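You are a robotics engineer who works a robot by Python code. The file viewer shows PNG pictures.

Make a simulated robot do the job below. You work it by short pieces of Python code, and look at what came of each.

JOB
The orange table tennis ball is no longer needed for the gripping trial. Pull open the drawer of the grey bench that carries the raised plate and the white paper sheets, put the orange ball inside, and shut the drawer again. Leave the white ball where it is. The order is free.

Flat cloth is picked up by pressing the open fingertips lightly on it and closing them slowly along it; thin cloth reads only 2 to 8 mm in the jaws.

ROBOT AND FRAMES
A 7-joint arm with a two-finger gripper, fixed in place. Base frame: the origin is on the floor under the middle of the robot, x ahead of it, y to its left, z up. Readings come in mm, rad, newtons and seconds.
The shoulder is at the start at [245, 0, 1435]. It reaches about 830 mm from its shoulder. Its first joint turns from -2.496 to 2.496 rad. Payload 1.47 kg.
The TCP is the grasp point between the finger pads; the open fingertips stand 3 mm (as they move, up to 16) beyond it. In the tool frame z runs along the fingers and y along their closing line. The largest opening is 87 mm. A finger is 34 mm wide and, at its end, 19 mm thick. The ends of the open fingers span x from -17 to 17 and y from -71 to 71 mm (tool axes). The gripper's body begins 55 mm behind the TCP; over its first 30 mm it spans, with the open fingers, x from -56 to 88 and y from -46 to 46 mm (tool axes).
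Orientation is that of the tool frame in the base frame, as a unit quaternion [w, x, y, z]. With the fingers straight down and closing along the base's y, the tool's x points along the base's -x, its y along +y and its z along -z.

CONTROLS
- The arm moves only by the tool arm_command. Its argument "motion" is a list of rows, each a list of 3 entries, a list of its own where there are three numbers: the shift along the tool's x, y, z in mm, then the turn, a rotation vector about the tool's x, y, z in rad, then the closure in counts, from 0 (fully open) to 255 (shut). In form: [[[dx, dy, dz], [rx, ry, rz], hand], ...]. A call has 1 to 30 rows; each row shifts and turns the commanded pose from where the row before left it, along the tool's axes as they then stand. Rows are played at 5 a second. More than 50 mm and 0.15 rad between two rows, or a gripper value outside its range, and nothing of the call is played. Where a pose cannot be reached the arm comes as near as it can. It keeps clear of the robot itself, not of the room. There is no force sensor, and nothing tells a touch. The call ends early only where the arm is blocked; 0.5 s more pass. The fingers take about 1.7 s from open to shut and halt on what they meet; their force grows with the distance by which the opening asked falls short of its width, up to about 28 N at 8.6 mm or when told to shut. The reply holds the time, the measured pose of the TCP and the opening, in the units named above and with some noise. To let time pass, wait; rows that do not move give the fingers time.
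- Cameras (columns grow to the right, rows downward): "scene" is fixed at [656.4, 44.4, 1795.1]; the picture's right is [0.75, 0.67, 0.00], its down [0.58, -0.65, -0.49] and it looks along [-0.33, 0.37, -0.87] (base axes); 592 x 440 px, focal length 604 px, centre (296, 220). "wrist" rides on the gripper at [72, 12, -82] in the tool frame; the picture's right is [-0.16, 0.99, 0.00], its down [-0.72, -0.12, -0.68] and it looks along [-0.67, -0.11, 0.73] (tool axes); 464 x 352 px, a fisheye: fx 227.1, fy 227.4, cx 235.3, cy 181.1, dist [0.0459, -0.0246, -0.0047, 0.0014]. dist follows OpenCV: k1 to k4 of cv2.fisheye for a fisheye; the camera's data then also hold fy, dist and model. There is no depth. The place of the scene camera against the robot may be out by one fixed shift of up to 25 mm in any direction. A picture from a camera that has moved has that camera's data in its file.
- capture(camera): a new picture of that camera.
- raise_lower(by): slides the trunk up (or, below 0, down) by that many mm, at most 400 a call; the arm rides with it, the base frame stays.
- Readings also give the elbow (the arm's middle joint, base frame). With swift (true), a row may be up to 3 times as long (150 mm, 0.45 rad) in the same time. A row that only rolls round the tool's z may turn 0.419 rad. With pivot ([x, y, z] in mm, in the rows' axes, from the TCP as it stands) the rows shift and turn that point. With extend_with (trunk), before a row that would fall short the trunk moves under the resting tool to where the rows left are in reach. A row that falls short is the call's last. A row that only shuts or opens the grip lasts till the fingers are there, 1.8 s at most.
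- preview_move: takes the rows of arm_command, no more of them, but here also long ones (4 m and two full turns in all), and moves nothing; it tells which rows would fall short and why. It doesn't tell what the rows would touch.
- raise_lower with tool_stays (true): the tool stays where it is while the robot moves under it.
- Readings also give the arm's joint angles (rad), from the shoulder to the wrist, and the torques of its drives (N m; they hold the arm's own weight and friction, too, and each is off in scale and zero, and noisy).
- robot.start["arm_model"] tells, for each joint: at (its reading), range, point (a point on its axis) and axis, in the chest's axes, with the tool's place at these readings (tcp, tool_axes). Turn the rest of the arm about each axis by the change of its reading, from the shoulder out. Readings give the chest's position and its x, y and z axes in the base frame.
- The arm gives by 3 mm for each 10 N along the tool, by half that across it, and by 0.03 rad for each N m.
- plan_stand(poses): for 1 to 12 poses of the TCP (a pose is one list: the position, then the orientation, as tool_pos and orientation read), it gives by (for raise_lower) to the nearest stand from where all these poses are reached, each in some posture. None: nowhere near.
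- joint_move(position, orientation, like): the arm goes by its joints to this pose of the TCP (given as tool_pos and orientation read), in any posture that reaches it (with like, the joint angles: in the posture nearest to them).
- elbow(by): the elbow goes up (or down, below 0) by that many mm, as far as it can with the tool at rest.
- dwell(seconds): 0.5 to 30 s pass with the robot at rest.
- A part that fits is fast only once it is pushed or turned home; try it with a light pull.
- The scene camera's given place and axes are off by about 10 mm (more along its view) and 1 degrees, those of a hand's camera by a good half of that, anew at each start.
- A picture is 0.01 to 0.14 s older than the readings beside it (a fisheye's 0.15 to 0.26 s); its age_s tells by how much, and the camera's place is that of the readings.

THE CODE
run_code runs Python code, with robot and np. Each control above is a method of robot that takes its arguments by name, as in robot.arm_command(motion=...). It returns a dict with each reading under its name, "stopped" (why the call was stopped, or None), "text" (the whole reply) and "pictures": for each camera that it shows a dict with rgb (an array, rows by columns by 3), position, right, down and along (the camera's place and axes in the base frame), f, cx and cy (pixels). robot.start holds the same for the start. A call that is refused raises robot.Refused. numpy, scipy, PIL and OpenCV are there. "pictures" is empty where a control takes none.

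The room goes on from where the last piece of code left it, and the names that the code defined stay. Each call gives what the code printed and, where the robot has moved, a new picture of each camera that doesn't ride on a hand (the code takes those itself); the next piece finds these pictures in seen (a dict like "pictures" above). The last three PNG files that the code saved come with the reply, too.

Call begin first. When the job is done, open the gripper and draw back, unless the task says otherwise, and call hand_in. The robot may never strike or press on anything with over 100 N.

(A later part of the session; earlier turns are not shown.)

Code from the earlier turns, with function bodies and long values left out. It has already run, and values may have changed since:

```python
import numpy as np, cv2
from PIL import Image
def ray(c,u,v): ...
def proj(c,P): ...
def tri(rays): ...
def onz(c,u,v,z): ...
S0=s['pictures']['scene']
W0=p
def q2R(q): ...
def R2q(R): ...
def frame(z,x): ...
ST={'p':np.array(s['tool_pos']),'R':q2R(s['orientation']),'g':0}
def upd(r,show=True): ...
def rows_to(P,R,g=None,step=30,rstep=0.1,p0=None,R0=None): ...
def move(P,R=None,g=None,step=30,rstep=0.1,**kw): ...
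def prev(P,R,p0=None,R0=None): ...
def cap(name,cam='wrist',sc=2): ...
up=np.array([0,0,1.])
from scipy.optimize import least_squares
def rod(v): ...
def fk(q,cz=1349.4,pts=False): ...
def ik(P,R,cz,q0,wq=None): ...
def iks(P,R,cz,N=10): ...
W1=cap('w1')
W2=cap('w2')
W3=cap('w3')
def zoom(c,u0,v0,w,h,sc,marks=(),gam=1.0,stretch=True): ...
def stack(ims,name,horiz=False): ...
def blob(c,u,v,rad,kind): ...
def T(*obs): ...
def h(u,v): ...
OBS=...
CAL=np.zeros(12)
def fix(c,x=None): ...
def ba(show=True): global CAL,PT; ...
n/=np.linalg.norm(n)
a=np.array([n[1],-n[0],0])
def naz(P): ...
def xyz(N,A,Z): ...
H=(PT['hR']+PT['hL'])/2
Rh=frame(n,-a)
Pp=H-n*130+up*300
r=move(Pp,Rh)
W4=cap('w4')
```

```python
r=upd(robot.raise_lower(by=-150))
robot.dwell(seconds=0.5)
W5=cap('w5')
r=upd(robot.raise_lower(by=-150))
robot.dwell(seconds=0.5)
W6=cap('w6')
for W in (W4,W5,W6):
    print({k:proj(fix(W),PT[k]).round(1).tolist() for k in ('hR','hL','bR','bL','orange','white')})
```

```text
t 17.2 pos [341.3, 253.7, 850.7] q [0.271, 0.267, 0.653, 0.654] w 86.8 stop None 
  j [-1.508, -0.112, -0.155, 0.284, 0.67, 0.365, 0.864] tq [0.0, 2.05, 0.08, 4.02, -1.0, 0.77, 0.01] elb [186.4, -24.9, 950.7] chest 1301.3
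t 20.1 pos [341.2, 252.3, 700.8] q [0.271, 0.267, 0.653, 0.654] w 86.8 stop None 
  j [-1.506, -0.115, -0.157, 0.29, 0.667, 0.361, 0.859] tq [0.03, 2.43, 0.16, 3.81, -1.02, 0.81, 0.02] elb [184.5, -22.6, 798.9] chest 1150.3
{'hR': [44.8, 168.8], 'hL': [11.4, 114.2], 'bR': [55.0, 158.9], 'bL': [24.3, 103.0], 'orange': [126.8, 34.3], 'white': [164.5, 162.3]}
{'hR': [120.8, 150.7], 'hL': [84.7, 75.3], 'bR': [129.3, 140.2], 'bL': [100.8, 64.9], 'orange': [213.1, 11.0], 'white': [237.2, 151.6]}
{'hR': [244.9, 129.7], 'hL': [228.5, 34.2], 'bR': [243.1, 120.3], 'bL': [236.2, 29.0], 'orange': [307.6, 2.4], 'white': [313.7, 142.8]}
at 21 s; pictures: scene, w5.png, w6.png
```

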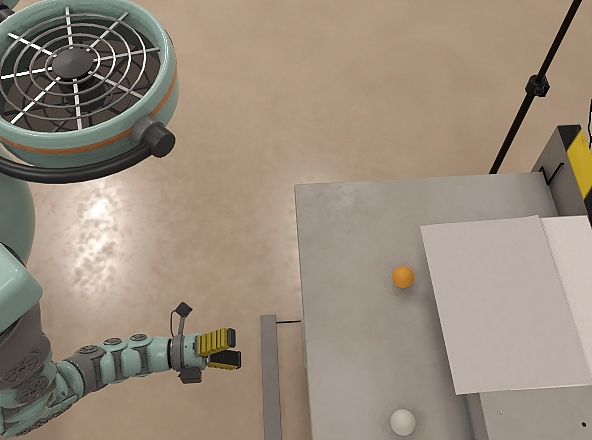

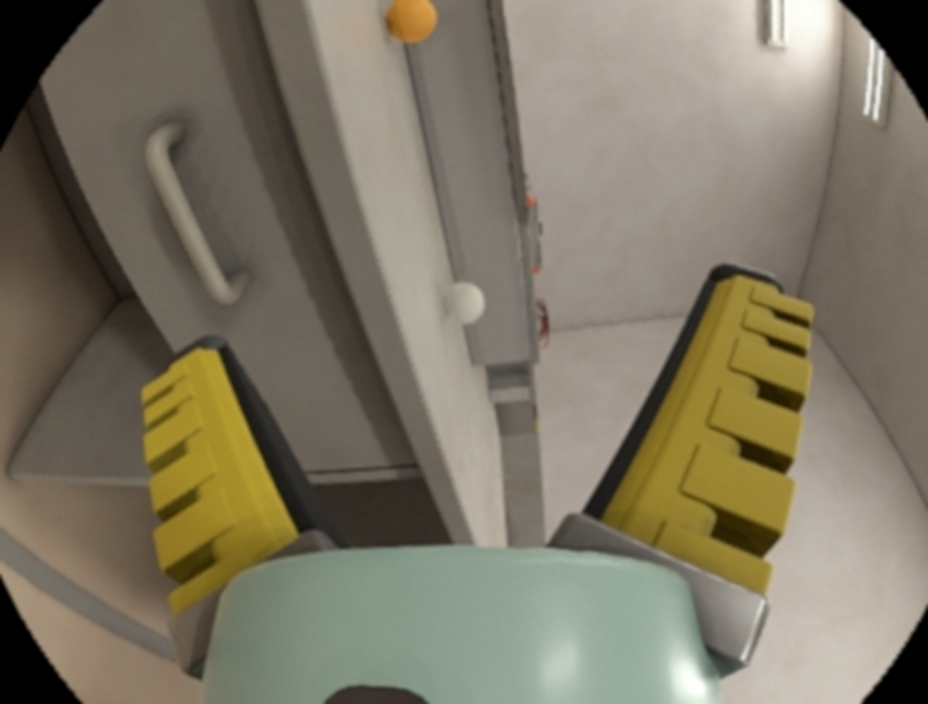

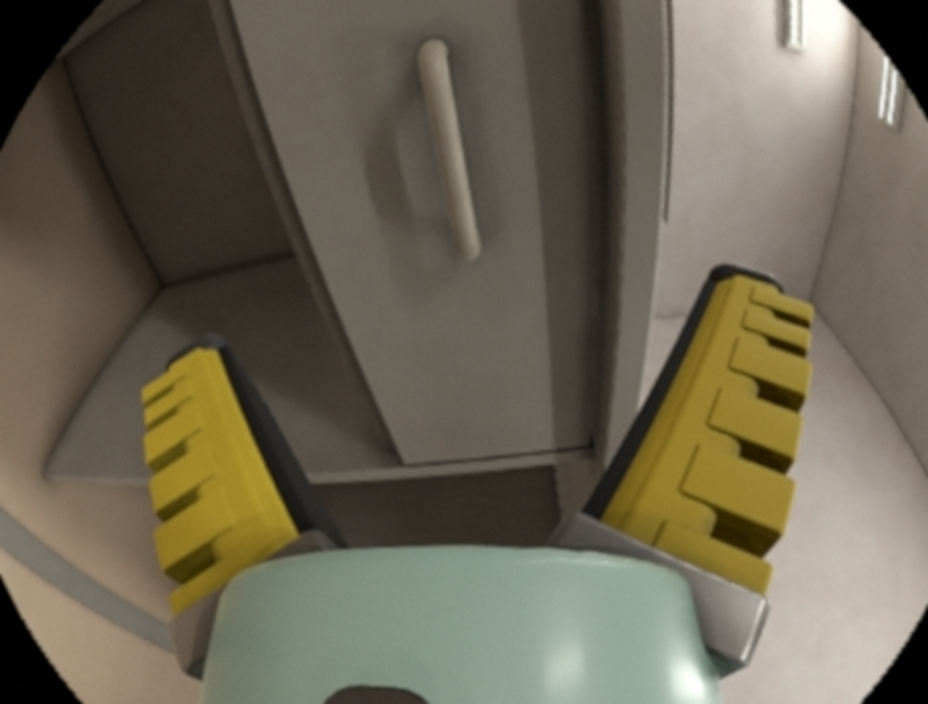

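```python
stack([zoom(W4,0,90,70,90,6),zoom(W5,60,50,80,120,6),zoom(W6,190,10,70,130,6)],'z',True)
print(blob(W4,121,34,18,'o'),blob(W5,206,9,18,'o'))
```

```text
(np.float64(120.57881136950904), np.float64(33.44702842377261), np.float64(11.098915530497878)) (np.float64(204.92807424593968), np.float64(9.445475638051045), np.float64(11.71288013023329))
at 21 s; pictures: z.png
```

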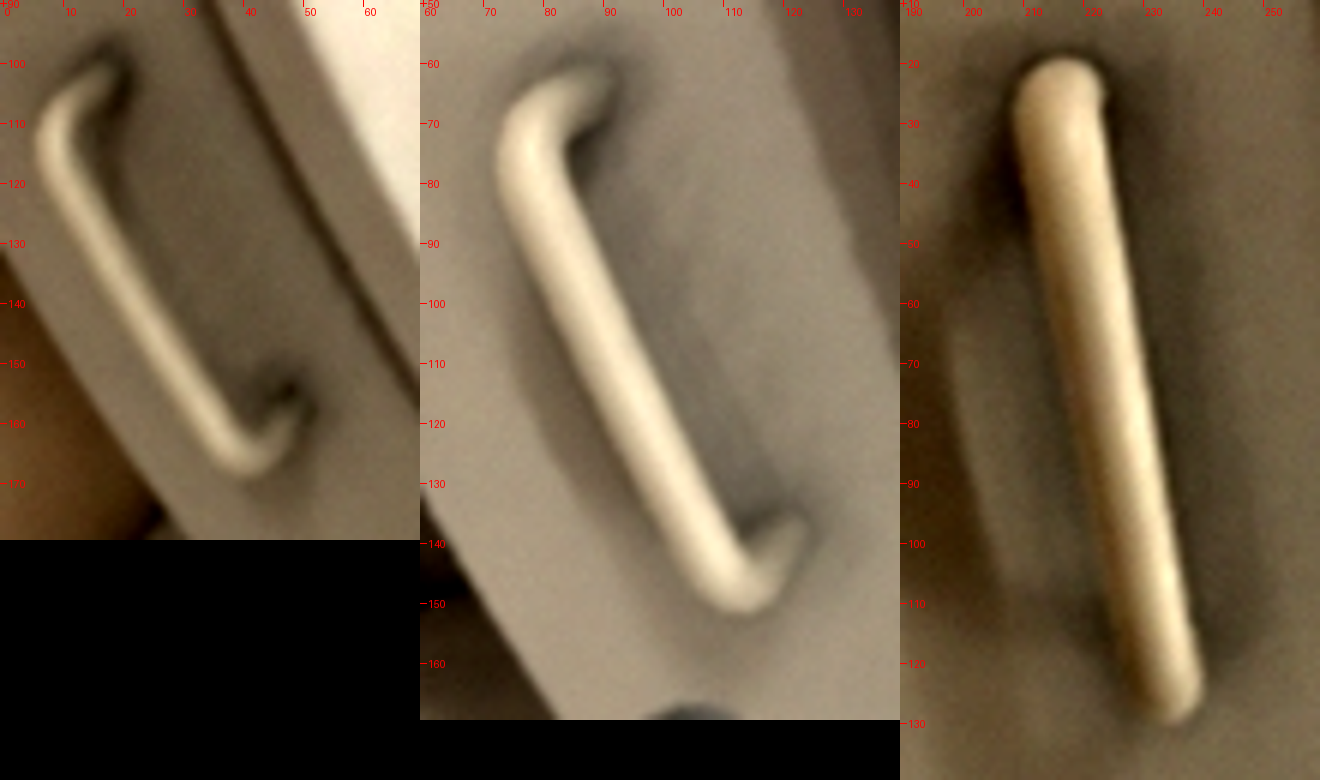

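```python
OBS['hR']+=[(W4,39.5,166.5),(W5,112,148.5),(W6,234.5,126)]
OBS['hL']+=[(W4,7.5,111.5),(W5,77,72),(W6,215.5,28)]
OBS['bR']+=[(W4,48,156.5),(W5,120.5,138)]
OBS['bL']+=[(W4,18,102),(W5,88,63.5)]
OBS['orange']+=[(W4,120.6,33.4),(W5,205.5,8.5)]
OBS['white']+=[(W4,*h(318,323)),(W5,*h(465,302))]
OBS['f_foot2']+=[(W5,*h(8,472)),(W6,*h(46,474))]
OBS['dlowR']=[(W6,*h(403,463)),(W2,*h(304,249)),(W3,*h(152,267))]
ba()
for k in PT: print(k,naz(PT[k]))
```

```text
cal [  0.123  -1.131   3.96   -0.005   0.013   0.009  20.016  -5.384 -23.458
   0.019   0.001   0.002]
hR [467.1 314.4 694. ] [[0.4, 0.5], [-0.7, -0.0], [-0.1, 0.1], [-0.5, 0.3], [-0.3, -0.4], [0.2, -0.0]]
hL [396.9 386.1 693.5] [[2.1, 0.6], [-0.4, 0.7], [-0.1, 0.4], [-0.8, 0.4], [-1.2, 0.2], [0.4, -0.1]]
bR [490.  332.4 692.7] [[1.4, 0.0], [-0.4, -1.0], [0.1, 0.2], [0.9, 0.4], [-0.0, -0.3]]
bL [415.7 406.1 694.3] [[1.9, -0.3], [-1.8, -0.2], [0.6, -0.5], [0.2, -0.1], [0.8, 0.2]]
orange [509.9 529.8 821.1] [[-0.3, 0.3], [-0.1, -0.7], [0.1, -0.0], [-0.0, -0.4], [0.2, -0.0]]
white [662.6 323.2 820.8] [[-0.3, -0.1], [-0.5, -0.8], [0.2, 0.2], [0.0, 0.1], [0.5, -0.1], [-0.2, -0.5]]
corner [218.6 561.1 796.4] [[0.5, 0.1], [1.1, 2.6], [-0.9, -1.4], [-0.0, -0.0]]
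f_strip [149.2 544.8  -0.1] [[0.6, 0.2], [1.7, 1.2], [-0.5, -0.4], [-0.5, -0.6], [-0.1, -0.1]]
f_foot [260.6 572.9  -0.1] [[-0.9, 0.1], [0.7, 1.1], [-0.3, -0.3], [0.3, -0.0]]
f_foot2 [656.9 177.1  -0.1] [[-0.4, -0.0], [1.1, -0.3], [0.3, -0.1], [-1.8, 0.9], [0.4, 0.0], [-0.4, -0.0]]
f_foot3 [1057.9 -222.5    0. ] [[0.1, -0.6], [0.3, -2.4], [0.0, 0.6], [-1.0, 0.6]]
dlow [263.1 565.4 593.7] [[-0.5, -2.4], [0.8, 2.0], [0.0, 0.7], [-1.0, -0.4]]
dlowR [642.7 180.  597.3] [[-0.0, 0.1], [0.1, -0.4], [-0.0, 0.6]]
hR [552.5 108.8 694. ]
hL [553.7   8.4 693.5]
bR [581.4 112.2 692.7]
bL [581.1   7.6 694.3]
orange [735.2 -13.  821.1]
white [696.7 240.9 820.8]
corner [ 551.7 -241.4  796.4]
f_strip [ 491.1 -279.    -0.1]
f_foot [ 589.7 -220.    -0.1]
f_foot2 [589.2 340.1  -0.1]
f_foot3 [589.4 906.2   0. ]
dlow [ 586.1 -213.   593.7]
dlowR [581.3 328.  597.3]
at 21 s; pictures: none, as the robot has not moved
```

```python
rows=rows_to(xyz(555,59,694),Rh,step=50)+rows_to(xyz(255,59,694),Rh,step=20,p0=xyz(555,59,694),R0=Rh)
print(robot.preview_move(motion=rows)['text'])
r=move(xyz(505,59,694),Rh,g=110,step=15)
robot.dwell(seconds=0.6)
W7=cap('w7')
print(naz(ST['p']),{k:proj(fix(W7),PT[k]).round(1).tolist() for k in ('hR','hL','bR','bL')})
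```

```text
every row is in reach
t 22.3 pos [399.6, 316.0, 693.2] q [0.27, 0.269, 0.652, 0.655] w 51.2 stop None 
  j [-1.393, -0.031, -0.068, 0.236, 0.74, 0.319, 0.923] tq [0.75, 4.79, 0.88, 4.36, -0.87, 0.82, -0.01] elb [226.6, 36.3, 789.4] chest 1150.3
[505.9  59.8 693.2] {'hR': [245.4, 183.4], 'hL': [219.7, 45.1], 'bR': [242.7, 163.4], 'bL': [222.8, 37.0]}
at 23 s; pictures: scene, w7.png
```

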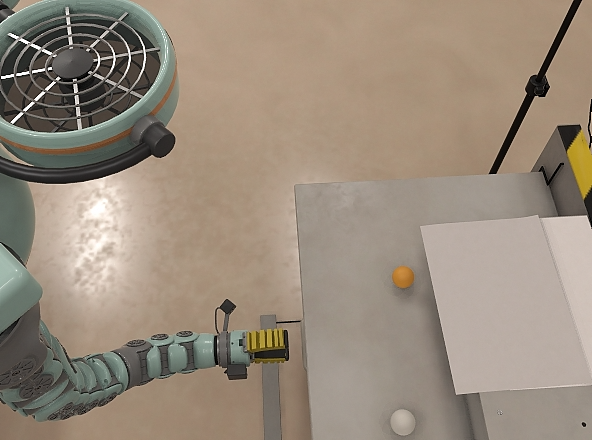

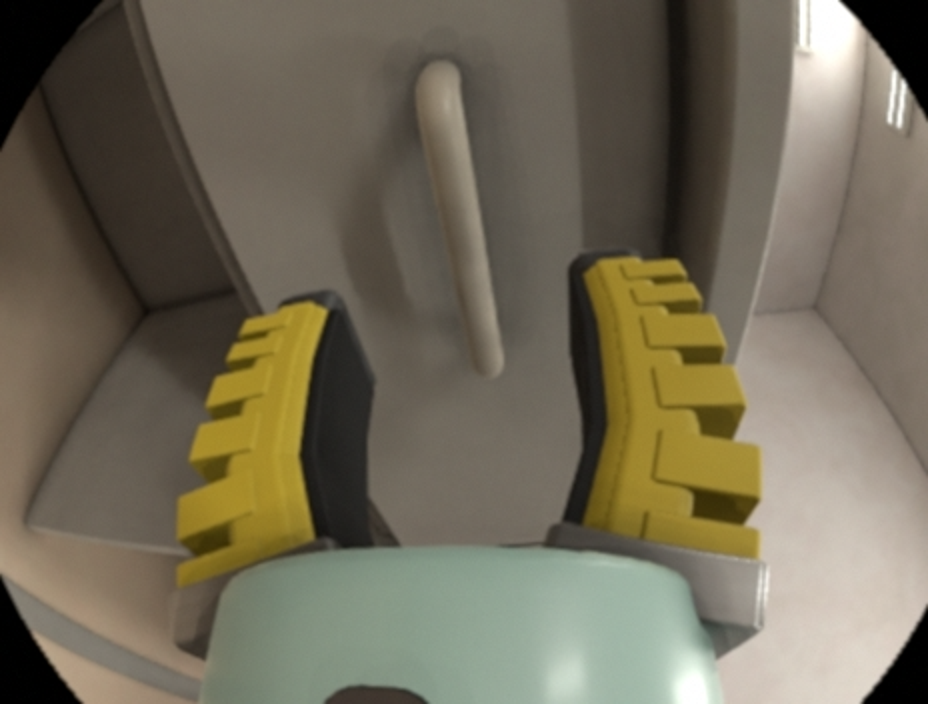

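```python
r=move(xyz(555,59,694),Rh,step=10)
robot.dwell(seconds=0.5)
W8=cap('w8')
print(naz(ST['p']),{k:proj(fix(W8),PT[k]).round(1).tolist() for k in ('hR','hL','bR','bL')}, proj(fix(W8),ST['p']))
```

```text
t 24.4 pos [432.2, 351.0, 693.1] q [0.272, 0.272, 0.653, 0.652] w 51.2 stop None 
  j [-1.354, 0.024, -0.031, 0.194, 0.759, 0.305, 0.974] tq [0.77, 6.05, 1.51, 4.22, -0.81, 0.9, 0.01] elb [247.1, 78.1, 790.3] chest 1150.3
[553.7  58.2 693.1] {'hR': [249.2, 239.7], 'hL': [213.1, 72.0], 'bR': [245.7, 207.7], 'bL': [219.2, 52.9]} [235.062 179.526]
at 25 s; pictures: scene, w8.png
```

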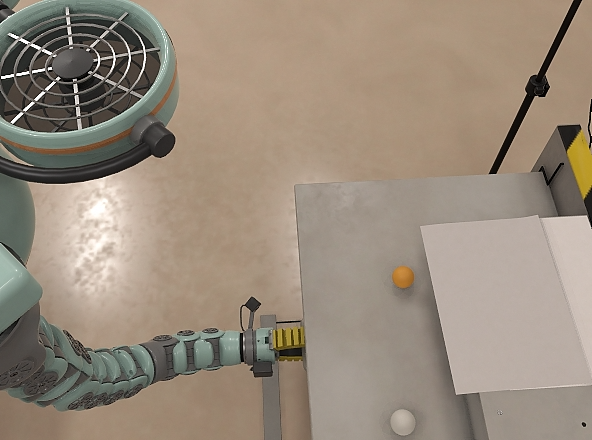

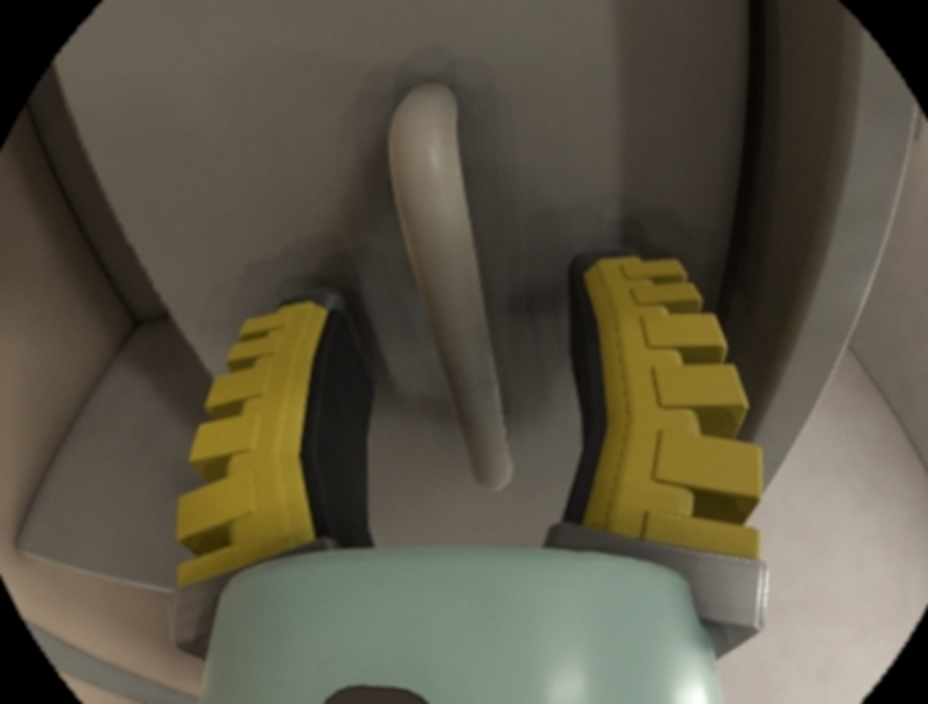

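```python
def grip(g,extra=2):
    ST['g']=g
    return upd(robot.arm_command(motion=[[[0,0,0],[0,0,0],int(g)]]*(1+extra)))
r=move(xyz(557,59,693.5),Rh,step=10)
r=grip(255)
W9=cap('w9')
print(naz(ST['p']))
r=move(xyz(532,59,693.5),Rh,step=4)
print(naz(ST['p']))
W10=cap('w10')
```

```text
t 25.4 pos [436.2, 354.1, 693.8] q [0.269, 0.268, 0.655, 0.652] w 51.2 stop None 
  j [-1.358, 0.028, -0.024, 0.192, 0.757, 0.302, 0.986] tq [0.35, 5.36, 1.04, 3.68, -0.85, 0.8, -0.02] elb [252.7, 78.0, 789.7] chest 1150.3
t 27.4 pos [437.5, 355.0, 695.1] q [0.269, 0.269, 0.655, 0.653] w 0.6 stop None 
  j [-1.356, 0.028, -0.023, 0.192, 0.756, 0.302, 0.99] tq [0.3, 0.13, 0.28, -0.32, -0.57, 0.14, -0.05] elb [251.1, 78.7, 792.6] chest 1149.3
[560.3  59.1 695.1]
t 29.4 pos [417.6, 335.1, 695.7] q [0.273, 0.272, 0.65, 0.655] w 0.0 stop None 
  j [-1.36, -0.002, -0.052, 0.215, 0.74, 0.314, 0.953] tq [0.26, -2.61, -0.53, -3.66, -0.38, -0.73, -0.02] elb [238.1, 59.1, 788.8] chest 1149.3
[532.2  59.1 695.7]
at 29 s; pictures: scene, w9.png, w10.png
```

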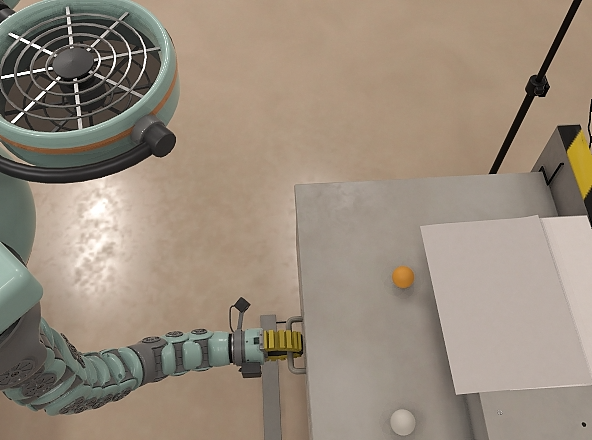

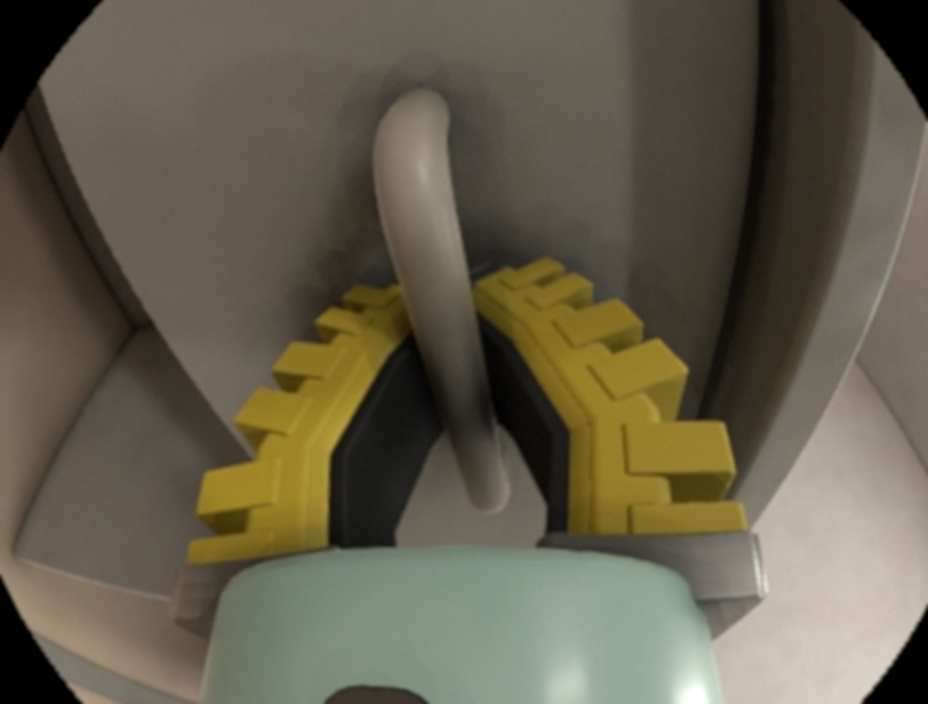

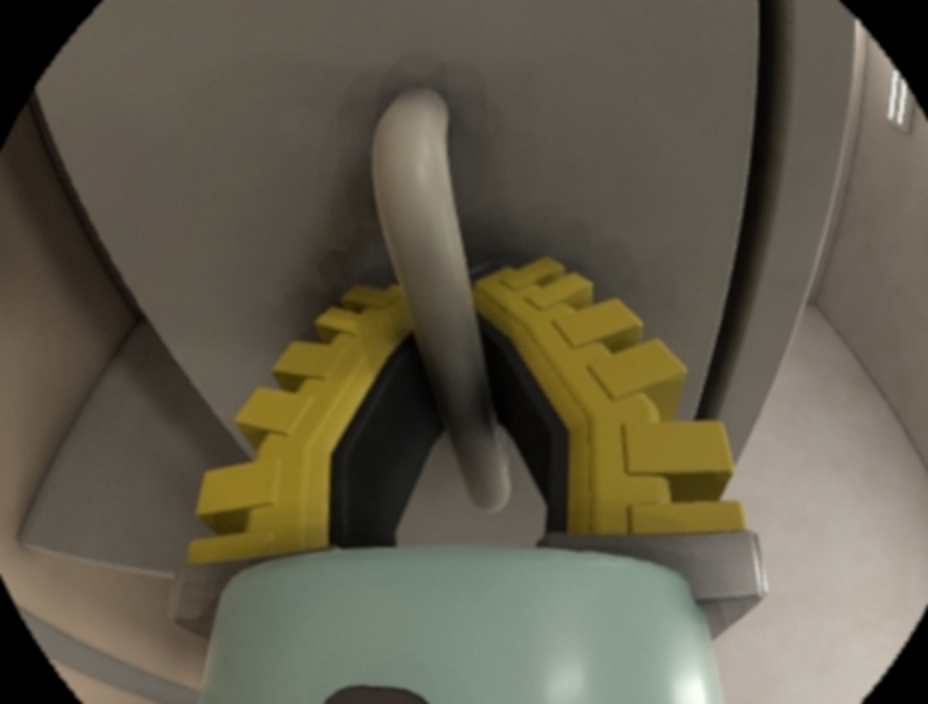

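```python
def slide(d,step=6):
    k=int(np.ceil(abs(d)/step))
    v=ST['R'].T@(n*d/k)
    r=robot.arm_command(motion=[[[float(x) for x in v],[0,0,0],int(ST['g'])]]*k)
    upd(r,False); print(naz(ST['p']),r['grip_width'],r['joint torques'],r['stopped'])
    return r
for i in range(4):
    n0=ST['p']@n
    r=slide(-30)
    if r['stopped'] or n0-ST['p']@n<26: break
W11=cap('w11')
```

```text
[503.2  58.8 694.5] 0.0 [0.31, -2.89, -0.27, -2.65, -0.37, -0.18, 0.03] None
[472.8  60.1 694.6] 0.0 [-0.41, -5.16, -1.54, -5.47, -0.45, -1.95, 0.02] None
[441.3  59.5 694.7] 0.0 [0.4, -3.16, -0.44, -1.39, -0.47, 0.18, 0.0] None
[412.6  60.  695.6] 0.0 [0.42, -3.81, -0.59, -1.02, -0.55, 0.12, -0.01] None
at 35 s; pictures: scene, w11.png
```

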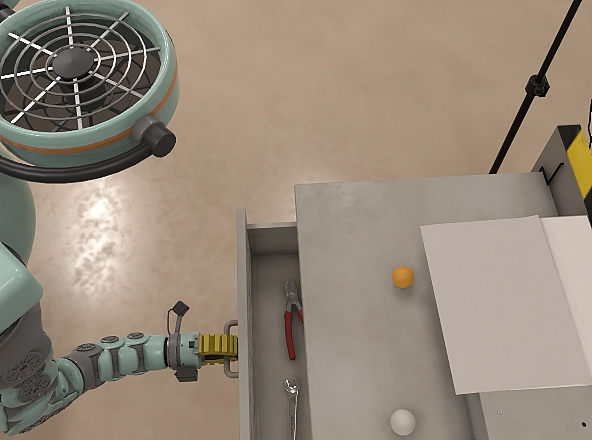

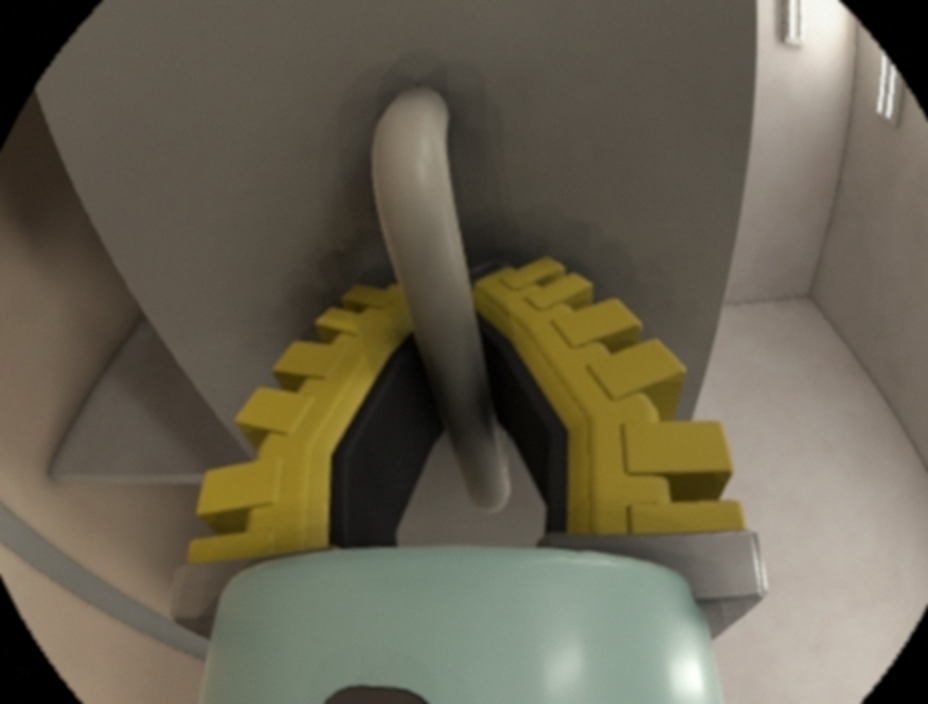

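```python
for i in range(7):
    n0=ST['p']@n
    r=slide(-15,5)
    if r['stopped'] or n0-ST['p']@n<11.5 or r['joint torques'][1]<-11: break
W12=cap('w12')
print(r['text'])
```

```text
[397.5  58.9 695. ] 0.0 [0.12, -4.74, -1.25, -2.78, -0.48, -0.27, -0.01] None
[382.   59.1 695.8] 0.0 [0.11, -4.32, -1.36, -2.16, -0.54, 0.04, 0.01] None
[367.4  59.4 695. ] 0.0 [0.22, -4.2, -1.57, -2.98, -0.56, -0.59, -0.04] None
[352.8  58.4 694.8] 0.0 [0.04, -5.94, -1.92, -4.54, -0.33, -0.86, -0.02] None
[338.1  59.9 694.7] 0.0 [0.26, -6.37, -1.83, -4.86, -0.17, -1.21, -0.04] None
[322.5  59.6 694.7] 0.0 [0.28, -5.33, -1.96, -2.48, -0.4, -0.14, -0.01] None
[307.6  59.7 694.8] 0.0 [0.0, -9.5, -2.85, -8.15, 0.31, -2.53, 0.01] None
clock: 41.3
tool_pos: [259.5, 175.7, 694.8]
orientation: [0.274, 0.271, 0.65, 0.655]
grip_width: 0.0
joint angles: [-1.651, -0.143, -0.29, 0.227, 0.513, 0.504, 0.927]
joint torques: [0.0, -9.5, -2.85, -8.15, 0.31, -2.53, 0.01]
elbow: [145.7, -71.0, 820.0]
joints allow a turn about the tool's z of: [2.094, -3.84]
trunk travel left (down, up): [-525.0, 715.0]
chest position: [1.1, -0.1, 1149.3]
chest axes: [[1.0, 0.0, 0.0007], [0.0, 1.0, 0.0012], [-0.0007, -0.0012, 1.0]]
at 41 s; pictures: scene, w12.png
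```

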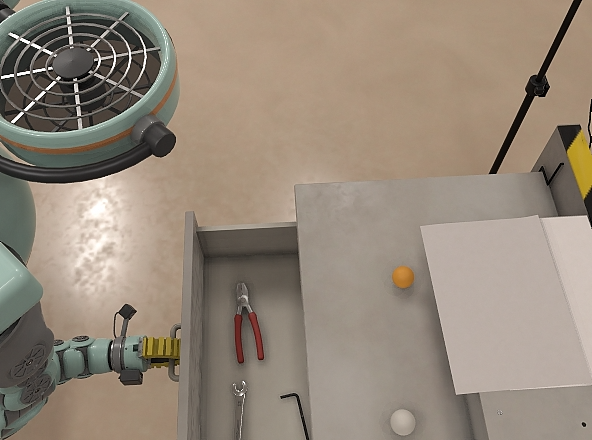

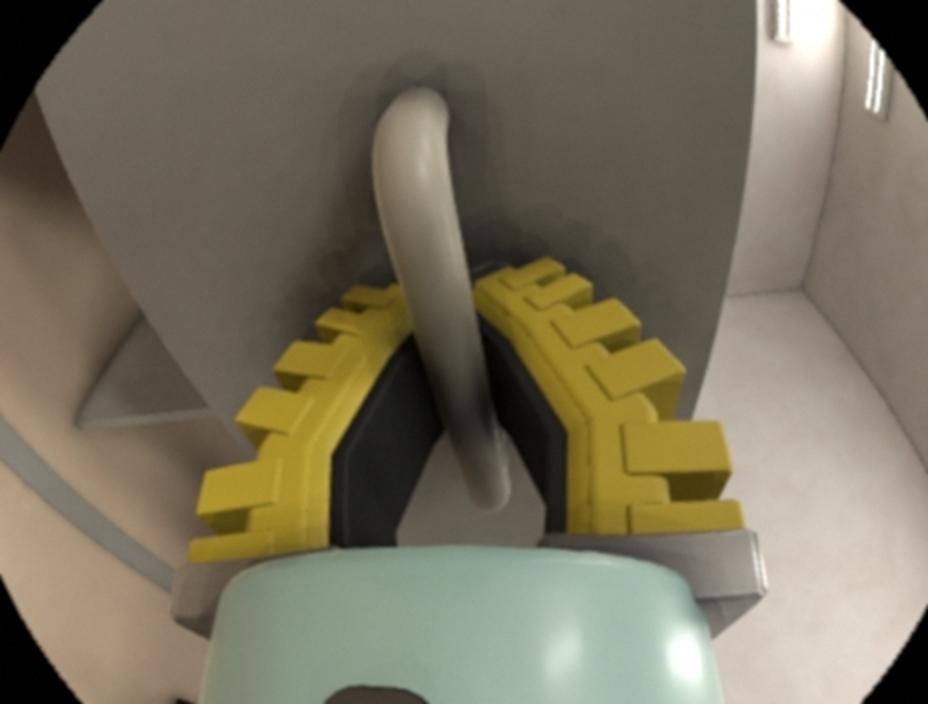

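```python
print(prev(xyz(260,59,694),Rh))
r=slide(2)
r=grip(110)
print(naz(ST['p']))
W13=cap('w13')
```

```text
every row is in reach
[307.8  59.7 694.8] 0.0 [0.69, -6.14, -2.24, -7.94, 0.26, -3.71, -0.08] None
t 42.9 pos [259.0, 174.8, 692.7] q [0.274, 0.271, 0.651, 0.654] w 51.2 stop None 
  j [-1.648, -0.143, -0.286, 0.223, 0.518, 0.504, 0.93] tq [0.36, 0.3, -1.48, 2.69, -1.23, 0.85, -0.02] elb [143.0, -71.5, 818.8] chest 1149.4
[306.7  60.  692.7]
at 43 s; pictures: scene, w13.png
```

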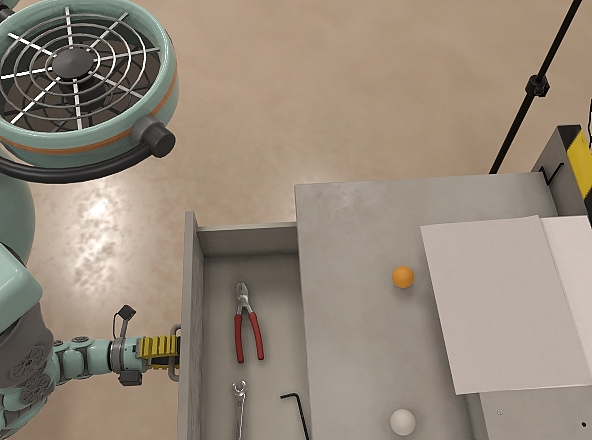

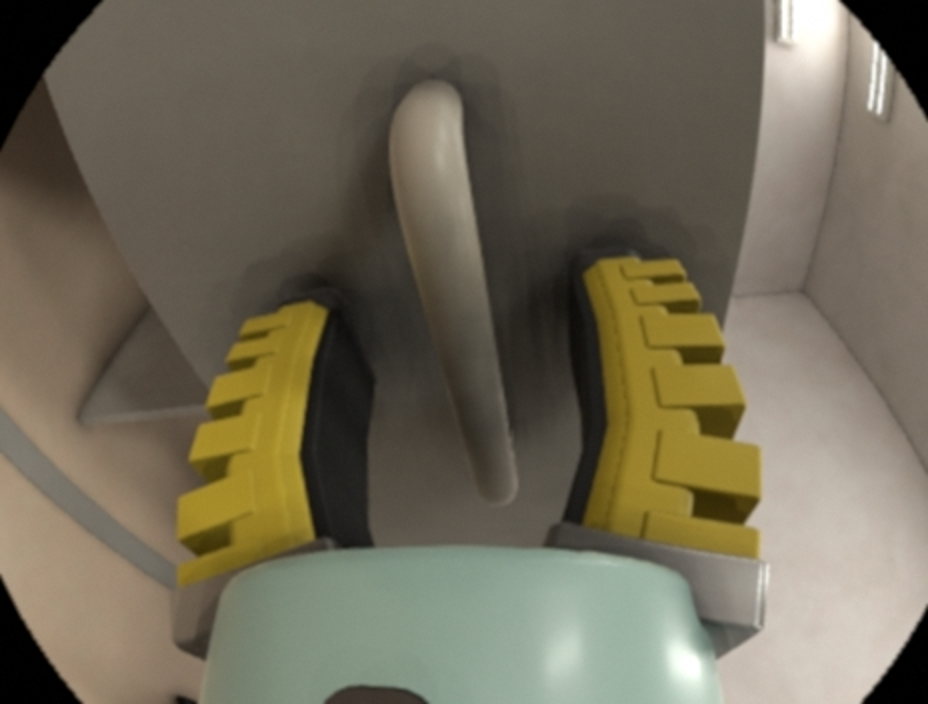

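```python
r=move(xyz(259,59,694),Rh,step=10)
print(naz(ST['p']))
W14=cap('w14')
```

```text
t 44.3 pos [224.2, 142.1, 693.8] q [0.265, 0.274, 0.654, 0.653] w 51.2 stop None 
  j [-1.681, -0.147, -0.335, 0.185, 0.466, 0.565, 0.969] tq [0.66, 0.27, -1.98, 2.27, -1.15, 0.87, 0.01] elb [132.1, -86.4, 829.5] chest 1149.4
[258.9  58.4 693.8]
at 44 s; pictures: scene, w14.png
```

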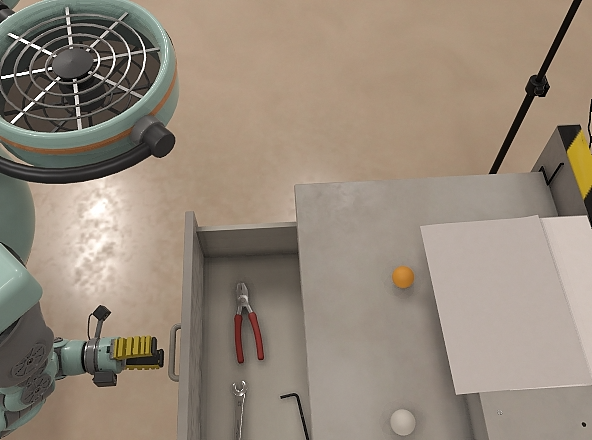

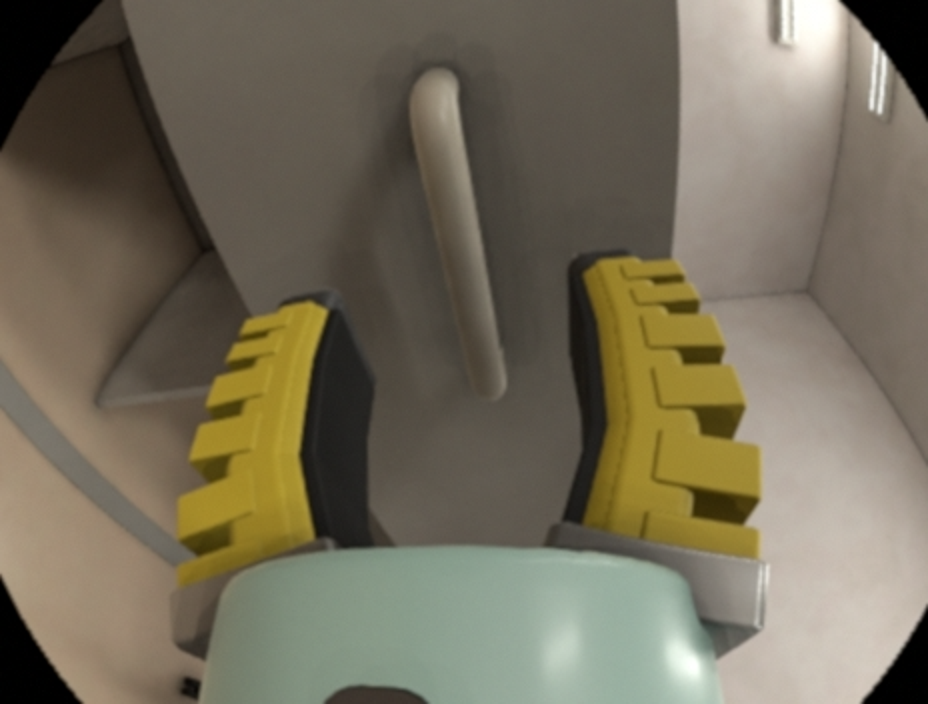

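```python
J_back=ST['r']['joint angles']
r=upd(robot.raise_lower(by=300))
Rd=frame(-up,-n)
print(prev(xyz(420,59,998),Rh))
rows=rows_to(xyz(420,59,998),Rh,step=50)+rows_to(xyz(480,-20,950),Rd,step=50,rstep=.15,p0=xyz(420,59,998),R0=Rh)
print(robot.preview_move(motion=rows)['text'])
B=PT['orange']
for nm,R in (('x=-n',Rd),('x=-a',frame(-up,-a)),('x=a',frame(-up,a))):
    print(nm,robot.plan_stand(poses=[[*map(float,B+up*d),*R2q(R)] for d in (0,150)])['text'],robot.plan_stand(poses=[[*map(float,xyz(450,-110,z)),*R2q(R)] for z in (640,800,900)])['text'])
```

```text
t 48.6 pos [223.8, 141.4, 993.3] q [0.267, 0.274, 0.653, 0.654] w 51.2 stop None 
  j [-1.712, -0.143, -0.337, 0.185, 0.496, 0.571, 0.96] tq [0.01, -0.33, -2.44, 1.95, -1.33, 0.85, -0.08] elb [132.6, -84.6, 1128.3] chest 1447.9
every row is in reach
every row is in reach
x=-n by: None by: None
x=-a by: None by: None
x=a by: None by: None
at 49 s; pictures: scene
```

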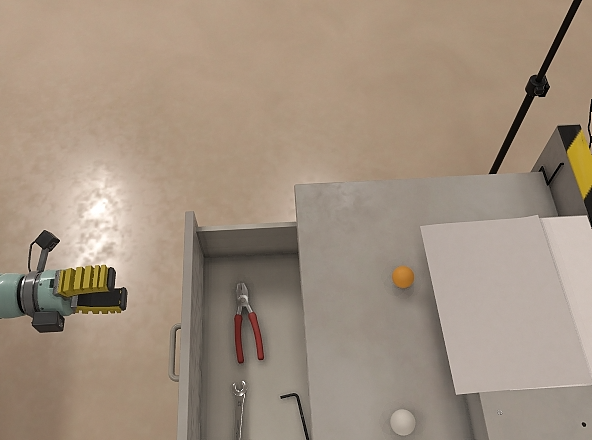

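```python
def Rt(t,x=None,dirn=None):
    dirn=n if dirn is None else dirn
    t=np.radians(t); z=dirn*np.sin(t)-up*np.cos(t)
    return frame(z,-dirn if x is None else x)
def ps(PP,R): return robot.plan_stand(poses=[[*map(float,P),*R2q(R)] for P in PP])['text']
for t in (0,10,20,30,40):
    print('ball',t,ps([B],Rt(t)),ps([B,B-Rt(t)[:,2]*100],Rt(t)),ps([B,B-Rt(t)[:,2]*100],Rt(t,-a)))
for A in (-110,-50,50,150,250):
    print('drawer',A,[ps([xyz(450,A,z)],frame(-up,-a)) for z in (640,750,860)],ps([xyz(450,A,z) for z in (640,750,860)],frame(-up,-a)))
r=move(xyz(420,59,998),Rh,step=40)
r=move(xyz(480,-20,950),Rd,g=0)
robot.dwell(seconds=0.5)
W15=cap('w15')
```

```text
ball 0 by: None by: None by: None
ball 10 by: None by: None by: None
ball 20 by: None by: None by: None
ball 30 by: -500.0 by: -500.0 by: -500.0
ball 40 by: -400.0 by: -400.0 by: -400.0
drawer -110 ['by: -400.0', 'by: -300.0', 'by: -200.0'] by: None
drawer -50 ['by: -400.0', 'by: -300.0', 'by: -200.0'] by: None
drawer 50 ['by: -300.0', 'by: -200.0', 'by: -100.0'] by: -200.0
drawer 150 ['by: -300.0', 'by: -200.0', 'by: -100.0'] by: -200.0
drawer 250 ['by: -300.0', 'by: -200.0', 'by: -100.0'] by: -200.0
t 50.0 pos [338.0, 256.3, 998.5] q [0.27, 0.269, 0.652, 0.655] w 51.2 stop None 
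  j [-1.482, -0.11, -0.166, 0.284, 0.634, 0.36, 0.864] tq [0.38, 2.6, -0.12, 3.67, -1.12, 0.83, -0.07] elb [184.5, -20.5, 1097.4] chest 1447.9
t 54.6 pos [324.6, 353.5, 949.7] q [-0.001, -0.387, 0.922, -0.003] w 87.2 stop None 
  j [-0.941, 0.134, -0.316, 0.297, -0.579, -0.553, 0.374] tq [0.18, 8.59, -2.59, 3.41, 0.07, 0.1, -0.09] elb [263.1, 206.6, 1186.3] chest 1449.5
at 55 s; pictures: scene, w15.png
```

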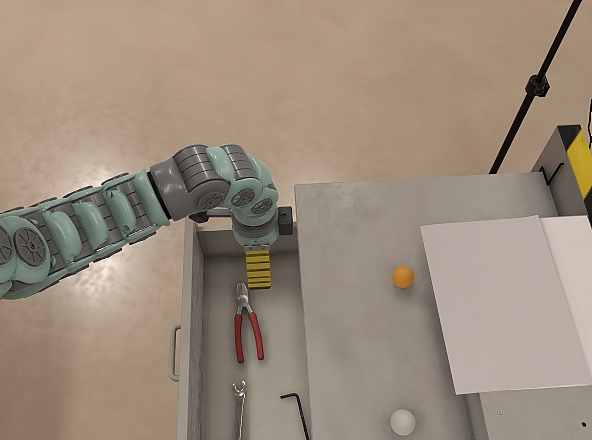

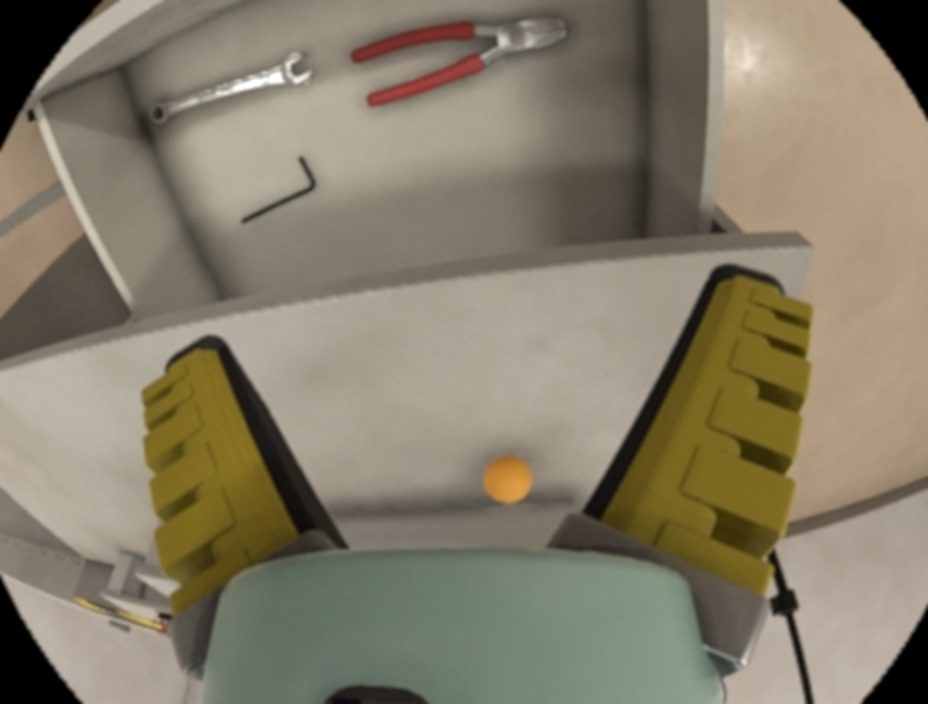

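```python
S1=seen['scene']
def TF(*obs):
    P,e=tri([ray(fix(c),u,v) for c,u,v in obs]); return naz(P),e
OBS['orange']+=[(W15,*blob(W15,254,240,20,'o')[:2])]
print('paper corner R',TF((S0,456,394),(W4,*h(393,249)),(W1,*h(370,539))))
Pc,_=tri([ray(fix(c),u,v) for c,u,v in ((S0,456,394),(W4,*h(393,249)),(W1,*h(370,539)))])
print('paper corner L',naz(onz(fix(S0),420.5,226,Pc[2])))
print('plate foot R',TF((W4,*h(372,375)),(W5,*h(475,365))))
print('plate foot L',naz(onz(fix(W4),*h(246,14),801)),naz(onz(fix(W3),*h(524,516),801)))
print('pliers tip',TF((S1,241,282),(W15,*h(566,29))))
print('pliers h1',TF((S1,240.5,362),(W15,*h(354,57))))
print('pliers h2',TF((S1,261,359),(W15,*h(369,101))))
print('hex bend',TF((S1,297,395),(W15,*h(313,185))))
print('hex end',TF((S1,281,397),(W15,*h(301,157))))
print('spanner jaw',TF((S1,239,390),(W15,*h(295,70))))
for nm,u,v in (('ring',158,113),('hex far',243,221),('floor corner R',124,68),('floor L edge',645,150)): print(nm,naz(onz(fix(W15),*h(u,v),615)))
for nm,u,v in (('front top outer',186,212),('front top inner',195,212)): print(nm,naz(onz(fix(S1),u,v,775)))
Image.fromarray(W4['rgb']).resize((1392,1056),Image.BICUBIC).save('z.png')
```

```text
paper corner R (array([772.4, 216.5, 896.6]), [4.0, 3.4, 0.6])
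paper corner L [764.2 -73.8 896.6]
plate foot R (array([804.1, 423.3, 805.9]), [2.0, 2.0])
plate foot L [821.8 -67.8 801. ] [835.8 -73.2 801. ]
pliers tip (array([ 428.7, -108.9,  627.9]), [0.4, 0.4])
pliers h1 (array([424.8,  65.4, 622.9]), [0.1, 0.1])
pliers h2 (array([466.1,  61.8, 623.4]), [0.1, 0.1])
hex bend (array([533.7, 136.9, 617.5]), [0.9, 0.9])
hex end (array([502.6, 139.1, 618.9]), [0.4, 0.4])
spanner jaw (array([421.3, 120.2, 618.5]), [0.5, 0.5])
ring [411.2 274.1 615. ]
hex far [551.9 227.2 615. ]
floor corner R [349.5 295.8 615. ]
floor L edge [ 546.3 -179.5  615. ]
front top outer [ 330.3 -201.9  775. ]
front top inner [ 348.4 -200.8  775. ]
at 55 s; pictures: z.png
```

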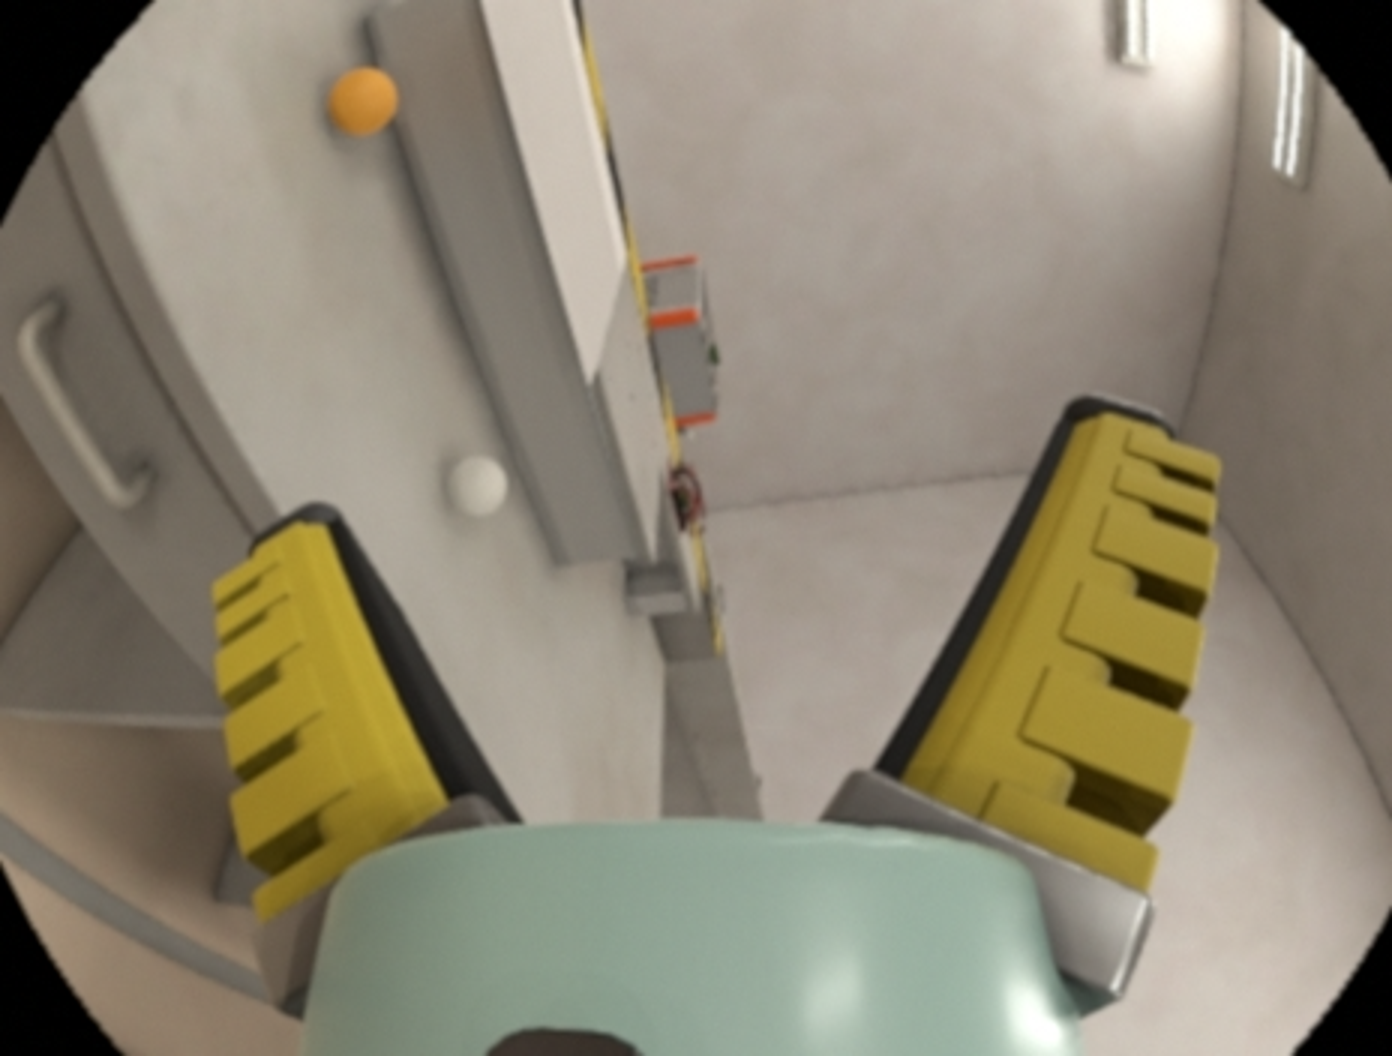

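```python
ba(False); B=PT['orange']; print(B,naz(B))
def Ru(t,yaw=0):
    d=rod(up*np.radians(yaw))@n
    return Rt(t,d,d)
for t in (40,45,50,55):
    for yaw in (0,15):
        R=Ru(t,yaw); print(t,yaw,ps([B+5*up,B-R[:,2]*100],R),ps([B+5*up],R))
print(ST['r']['text'])
for yaw in (90,-90):
    R1=frame(-up,rod(up*np.radians(yaw))@(-n)); R2=frame(-up,n)
    rows=rows_to(ST['p'],R1,rstep=.15)+rows_to(ST['p'],R2,rstep=.15,R0=R1)
    print(yaw,robot.preview_move(motion=rows)['text'])
```

```text
[509.997 530.14  821.271] [735.5 -13.2 821.3]
40 0 by: -400.0 by: -400.0
40 15 by: -400.0 by: -400.0
45 0 by: -400.0 by: -400.0
45 15 by: -400.0 by: -400.0
50 0 by: -400.0 by: -400.0
50 15 by: -400.0 by: -400.0
55 0 by: -400.0 by: -400.0
55 15 by: -400.0 by: -400.0
clock: 54.6
tool_pos: [324.6, 353.5, 949.7]
orientation: [-0.001, -0.387, 0.922, -0.003]
grip_width: 87.2
joint angles: [-0.941, 0.134, -0.316, 0.297, -0.579, -0.553, 0.374]
joint torques: [0.18, 8.59, -2.59, 3.41, 0.07, 0.1, -0.09]
elbow: [263.1, 206.6, 1186.3]
joints allow a turn about the tool's z of: [2.618, -3.665]
trunk travel left (down, up): [-825.0, 415.0]
chest position: [0.3, 0.6, 1449.5]
chest axes: [[1.0, 0.0, -0.0001], [0.0, 1.0, -0.0002], [0.0001, 0.0002, 1.0]]
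90 every row is in reach
-90 would fall short: row 19, 20, 21, 22 (row 19: joint 7 at its end (1 is at the shoulder); short by 0.0 mm and 0.052 rad; another posture of the arm reaches the last pose; with extend_with the robot looks for a place from which the rows are in reach)
at 55 s; pictures: scene
```

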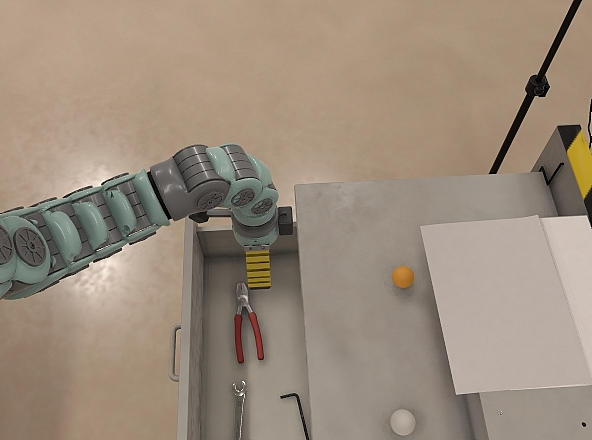

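```python
P=ST['p'].copy()
r=move(P,frame(-up,a),rstep=.14)
W16=cap('w16')
r=move(P,frame(-up,n),rstep=.14)
robot.dwell(seconds=0.5)
W17=cap('w17')
```

```text
t 57.9 pos [324.3, 353.8, 949.8] q [0.002, 0.924, -0.382, 0.001] w 87.2 stop None 
  j [-1.089, 0.141, -0.213, 0.318, -0.394, -0.574, -1.145] tq [0.8, 9.16, -1.69, 3.52, -0.01, 0.04, 0.0] elb [268.7, 205.2, 1178.5] chest 1449.5
t 60.8 pos [323.6, 354.8, 948.8] q [-0.001, 0.924, 0.383, 0.0] w 87.2 stop None 
  j [-1.286, 0.143, -0.054, 0.335, -0.098, -0.59, -2.616] tq [0.07, 9.31, 0.35, 3.25, 0.07, -0.01, -0.07] elb [281.9, 194.4, 1167.6] chest 1449.5
at 61 s; pictures: scene, w16.png, w17.png
```

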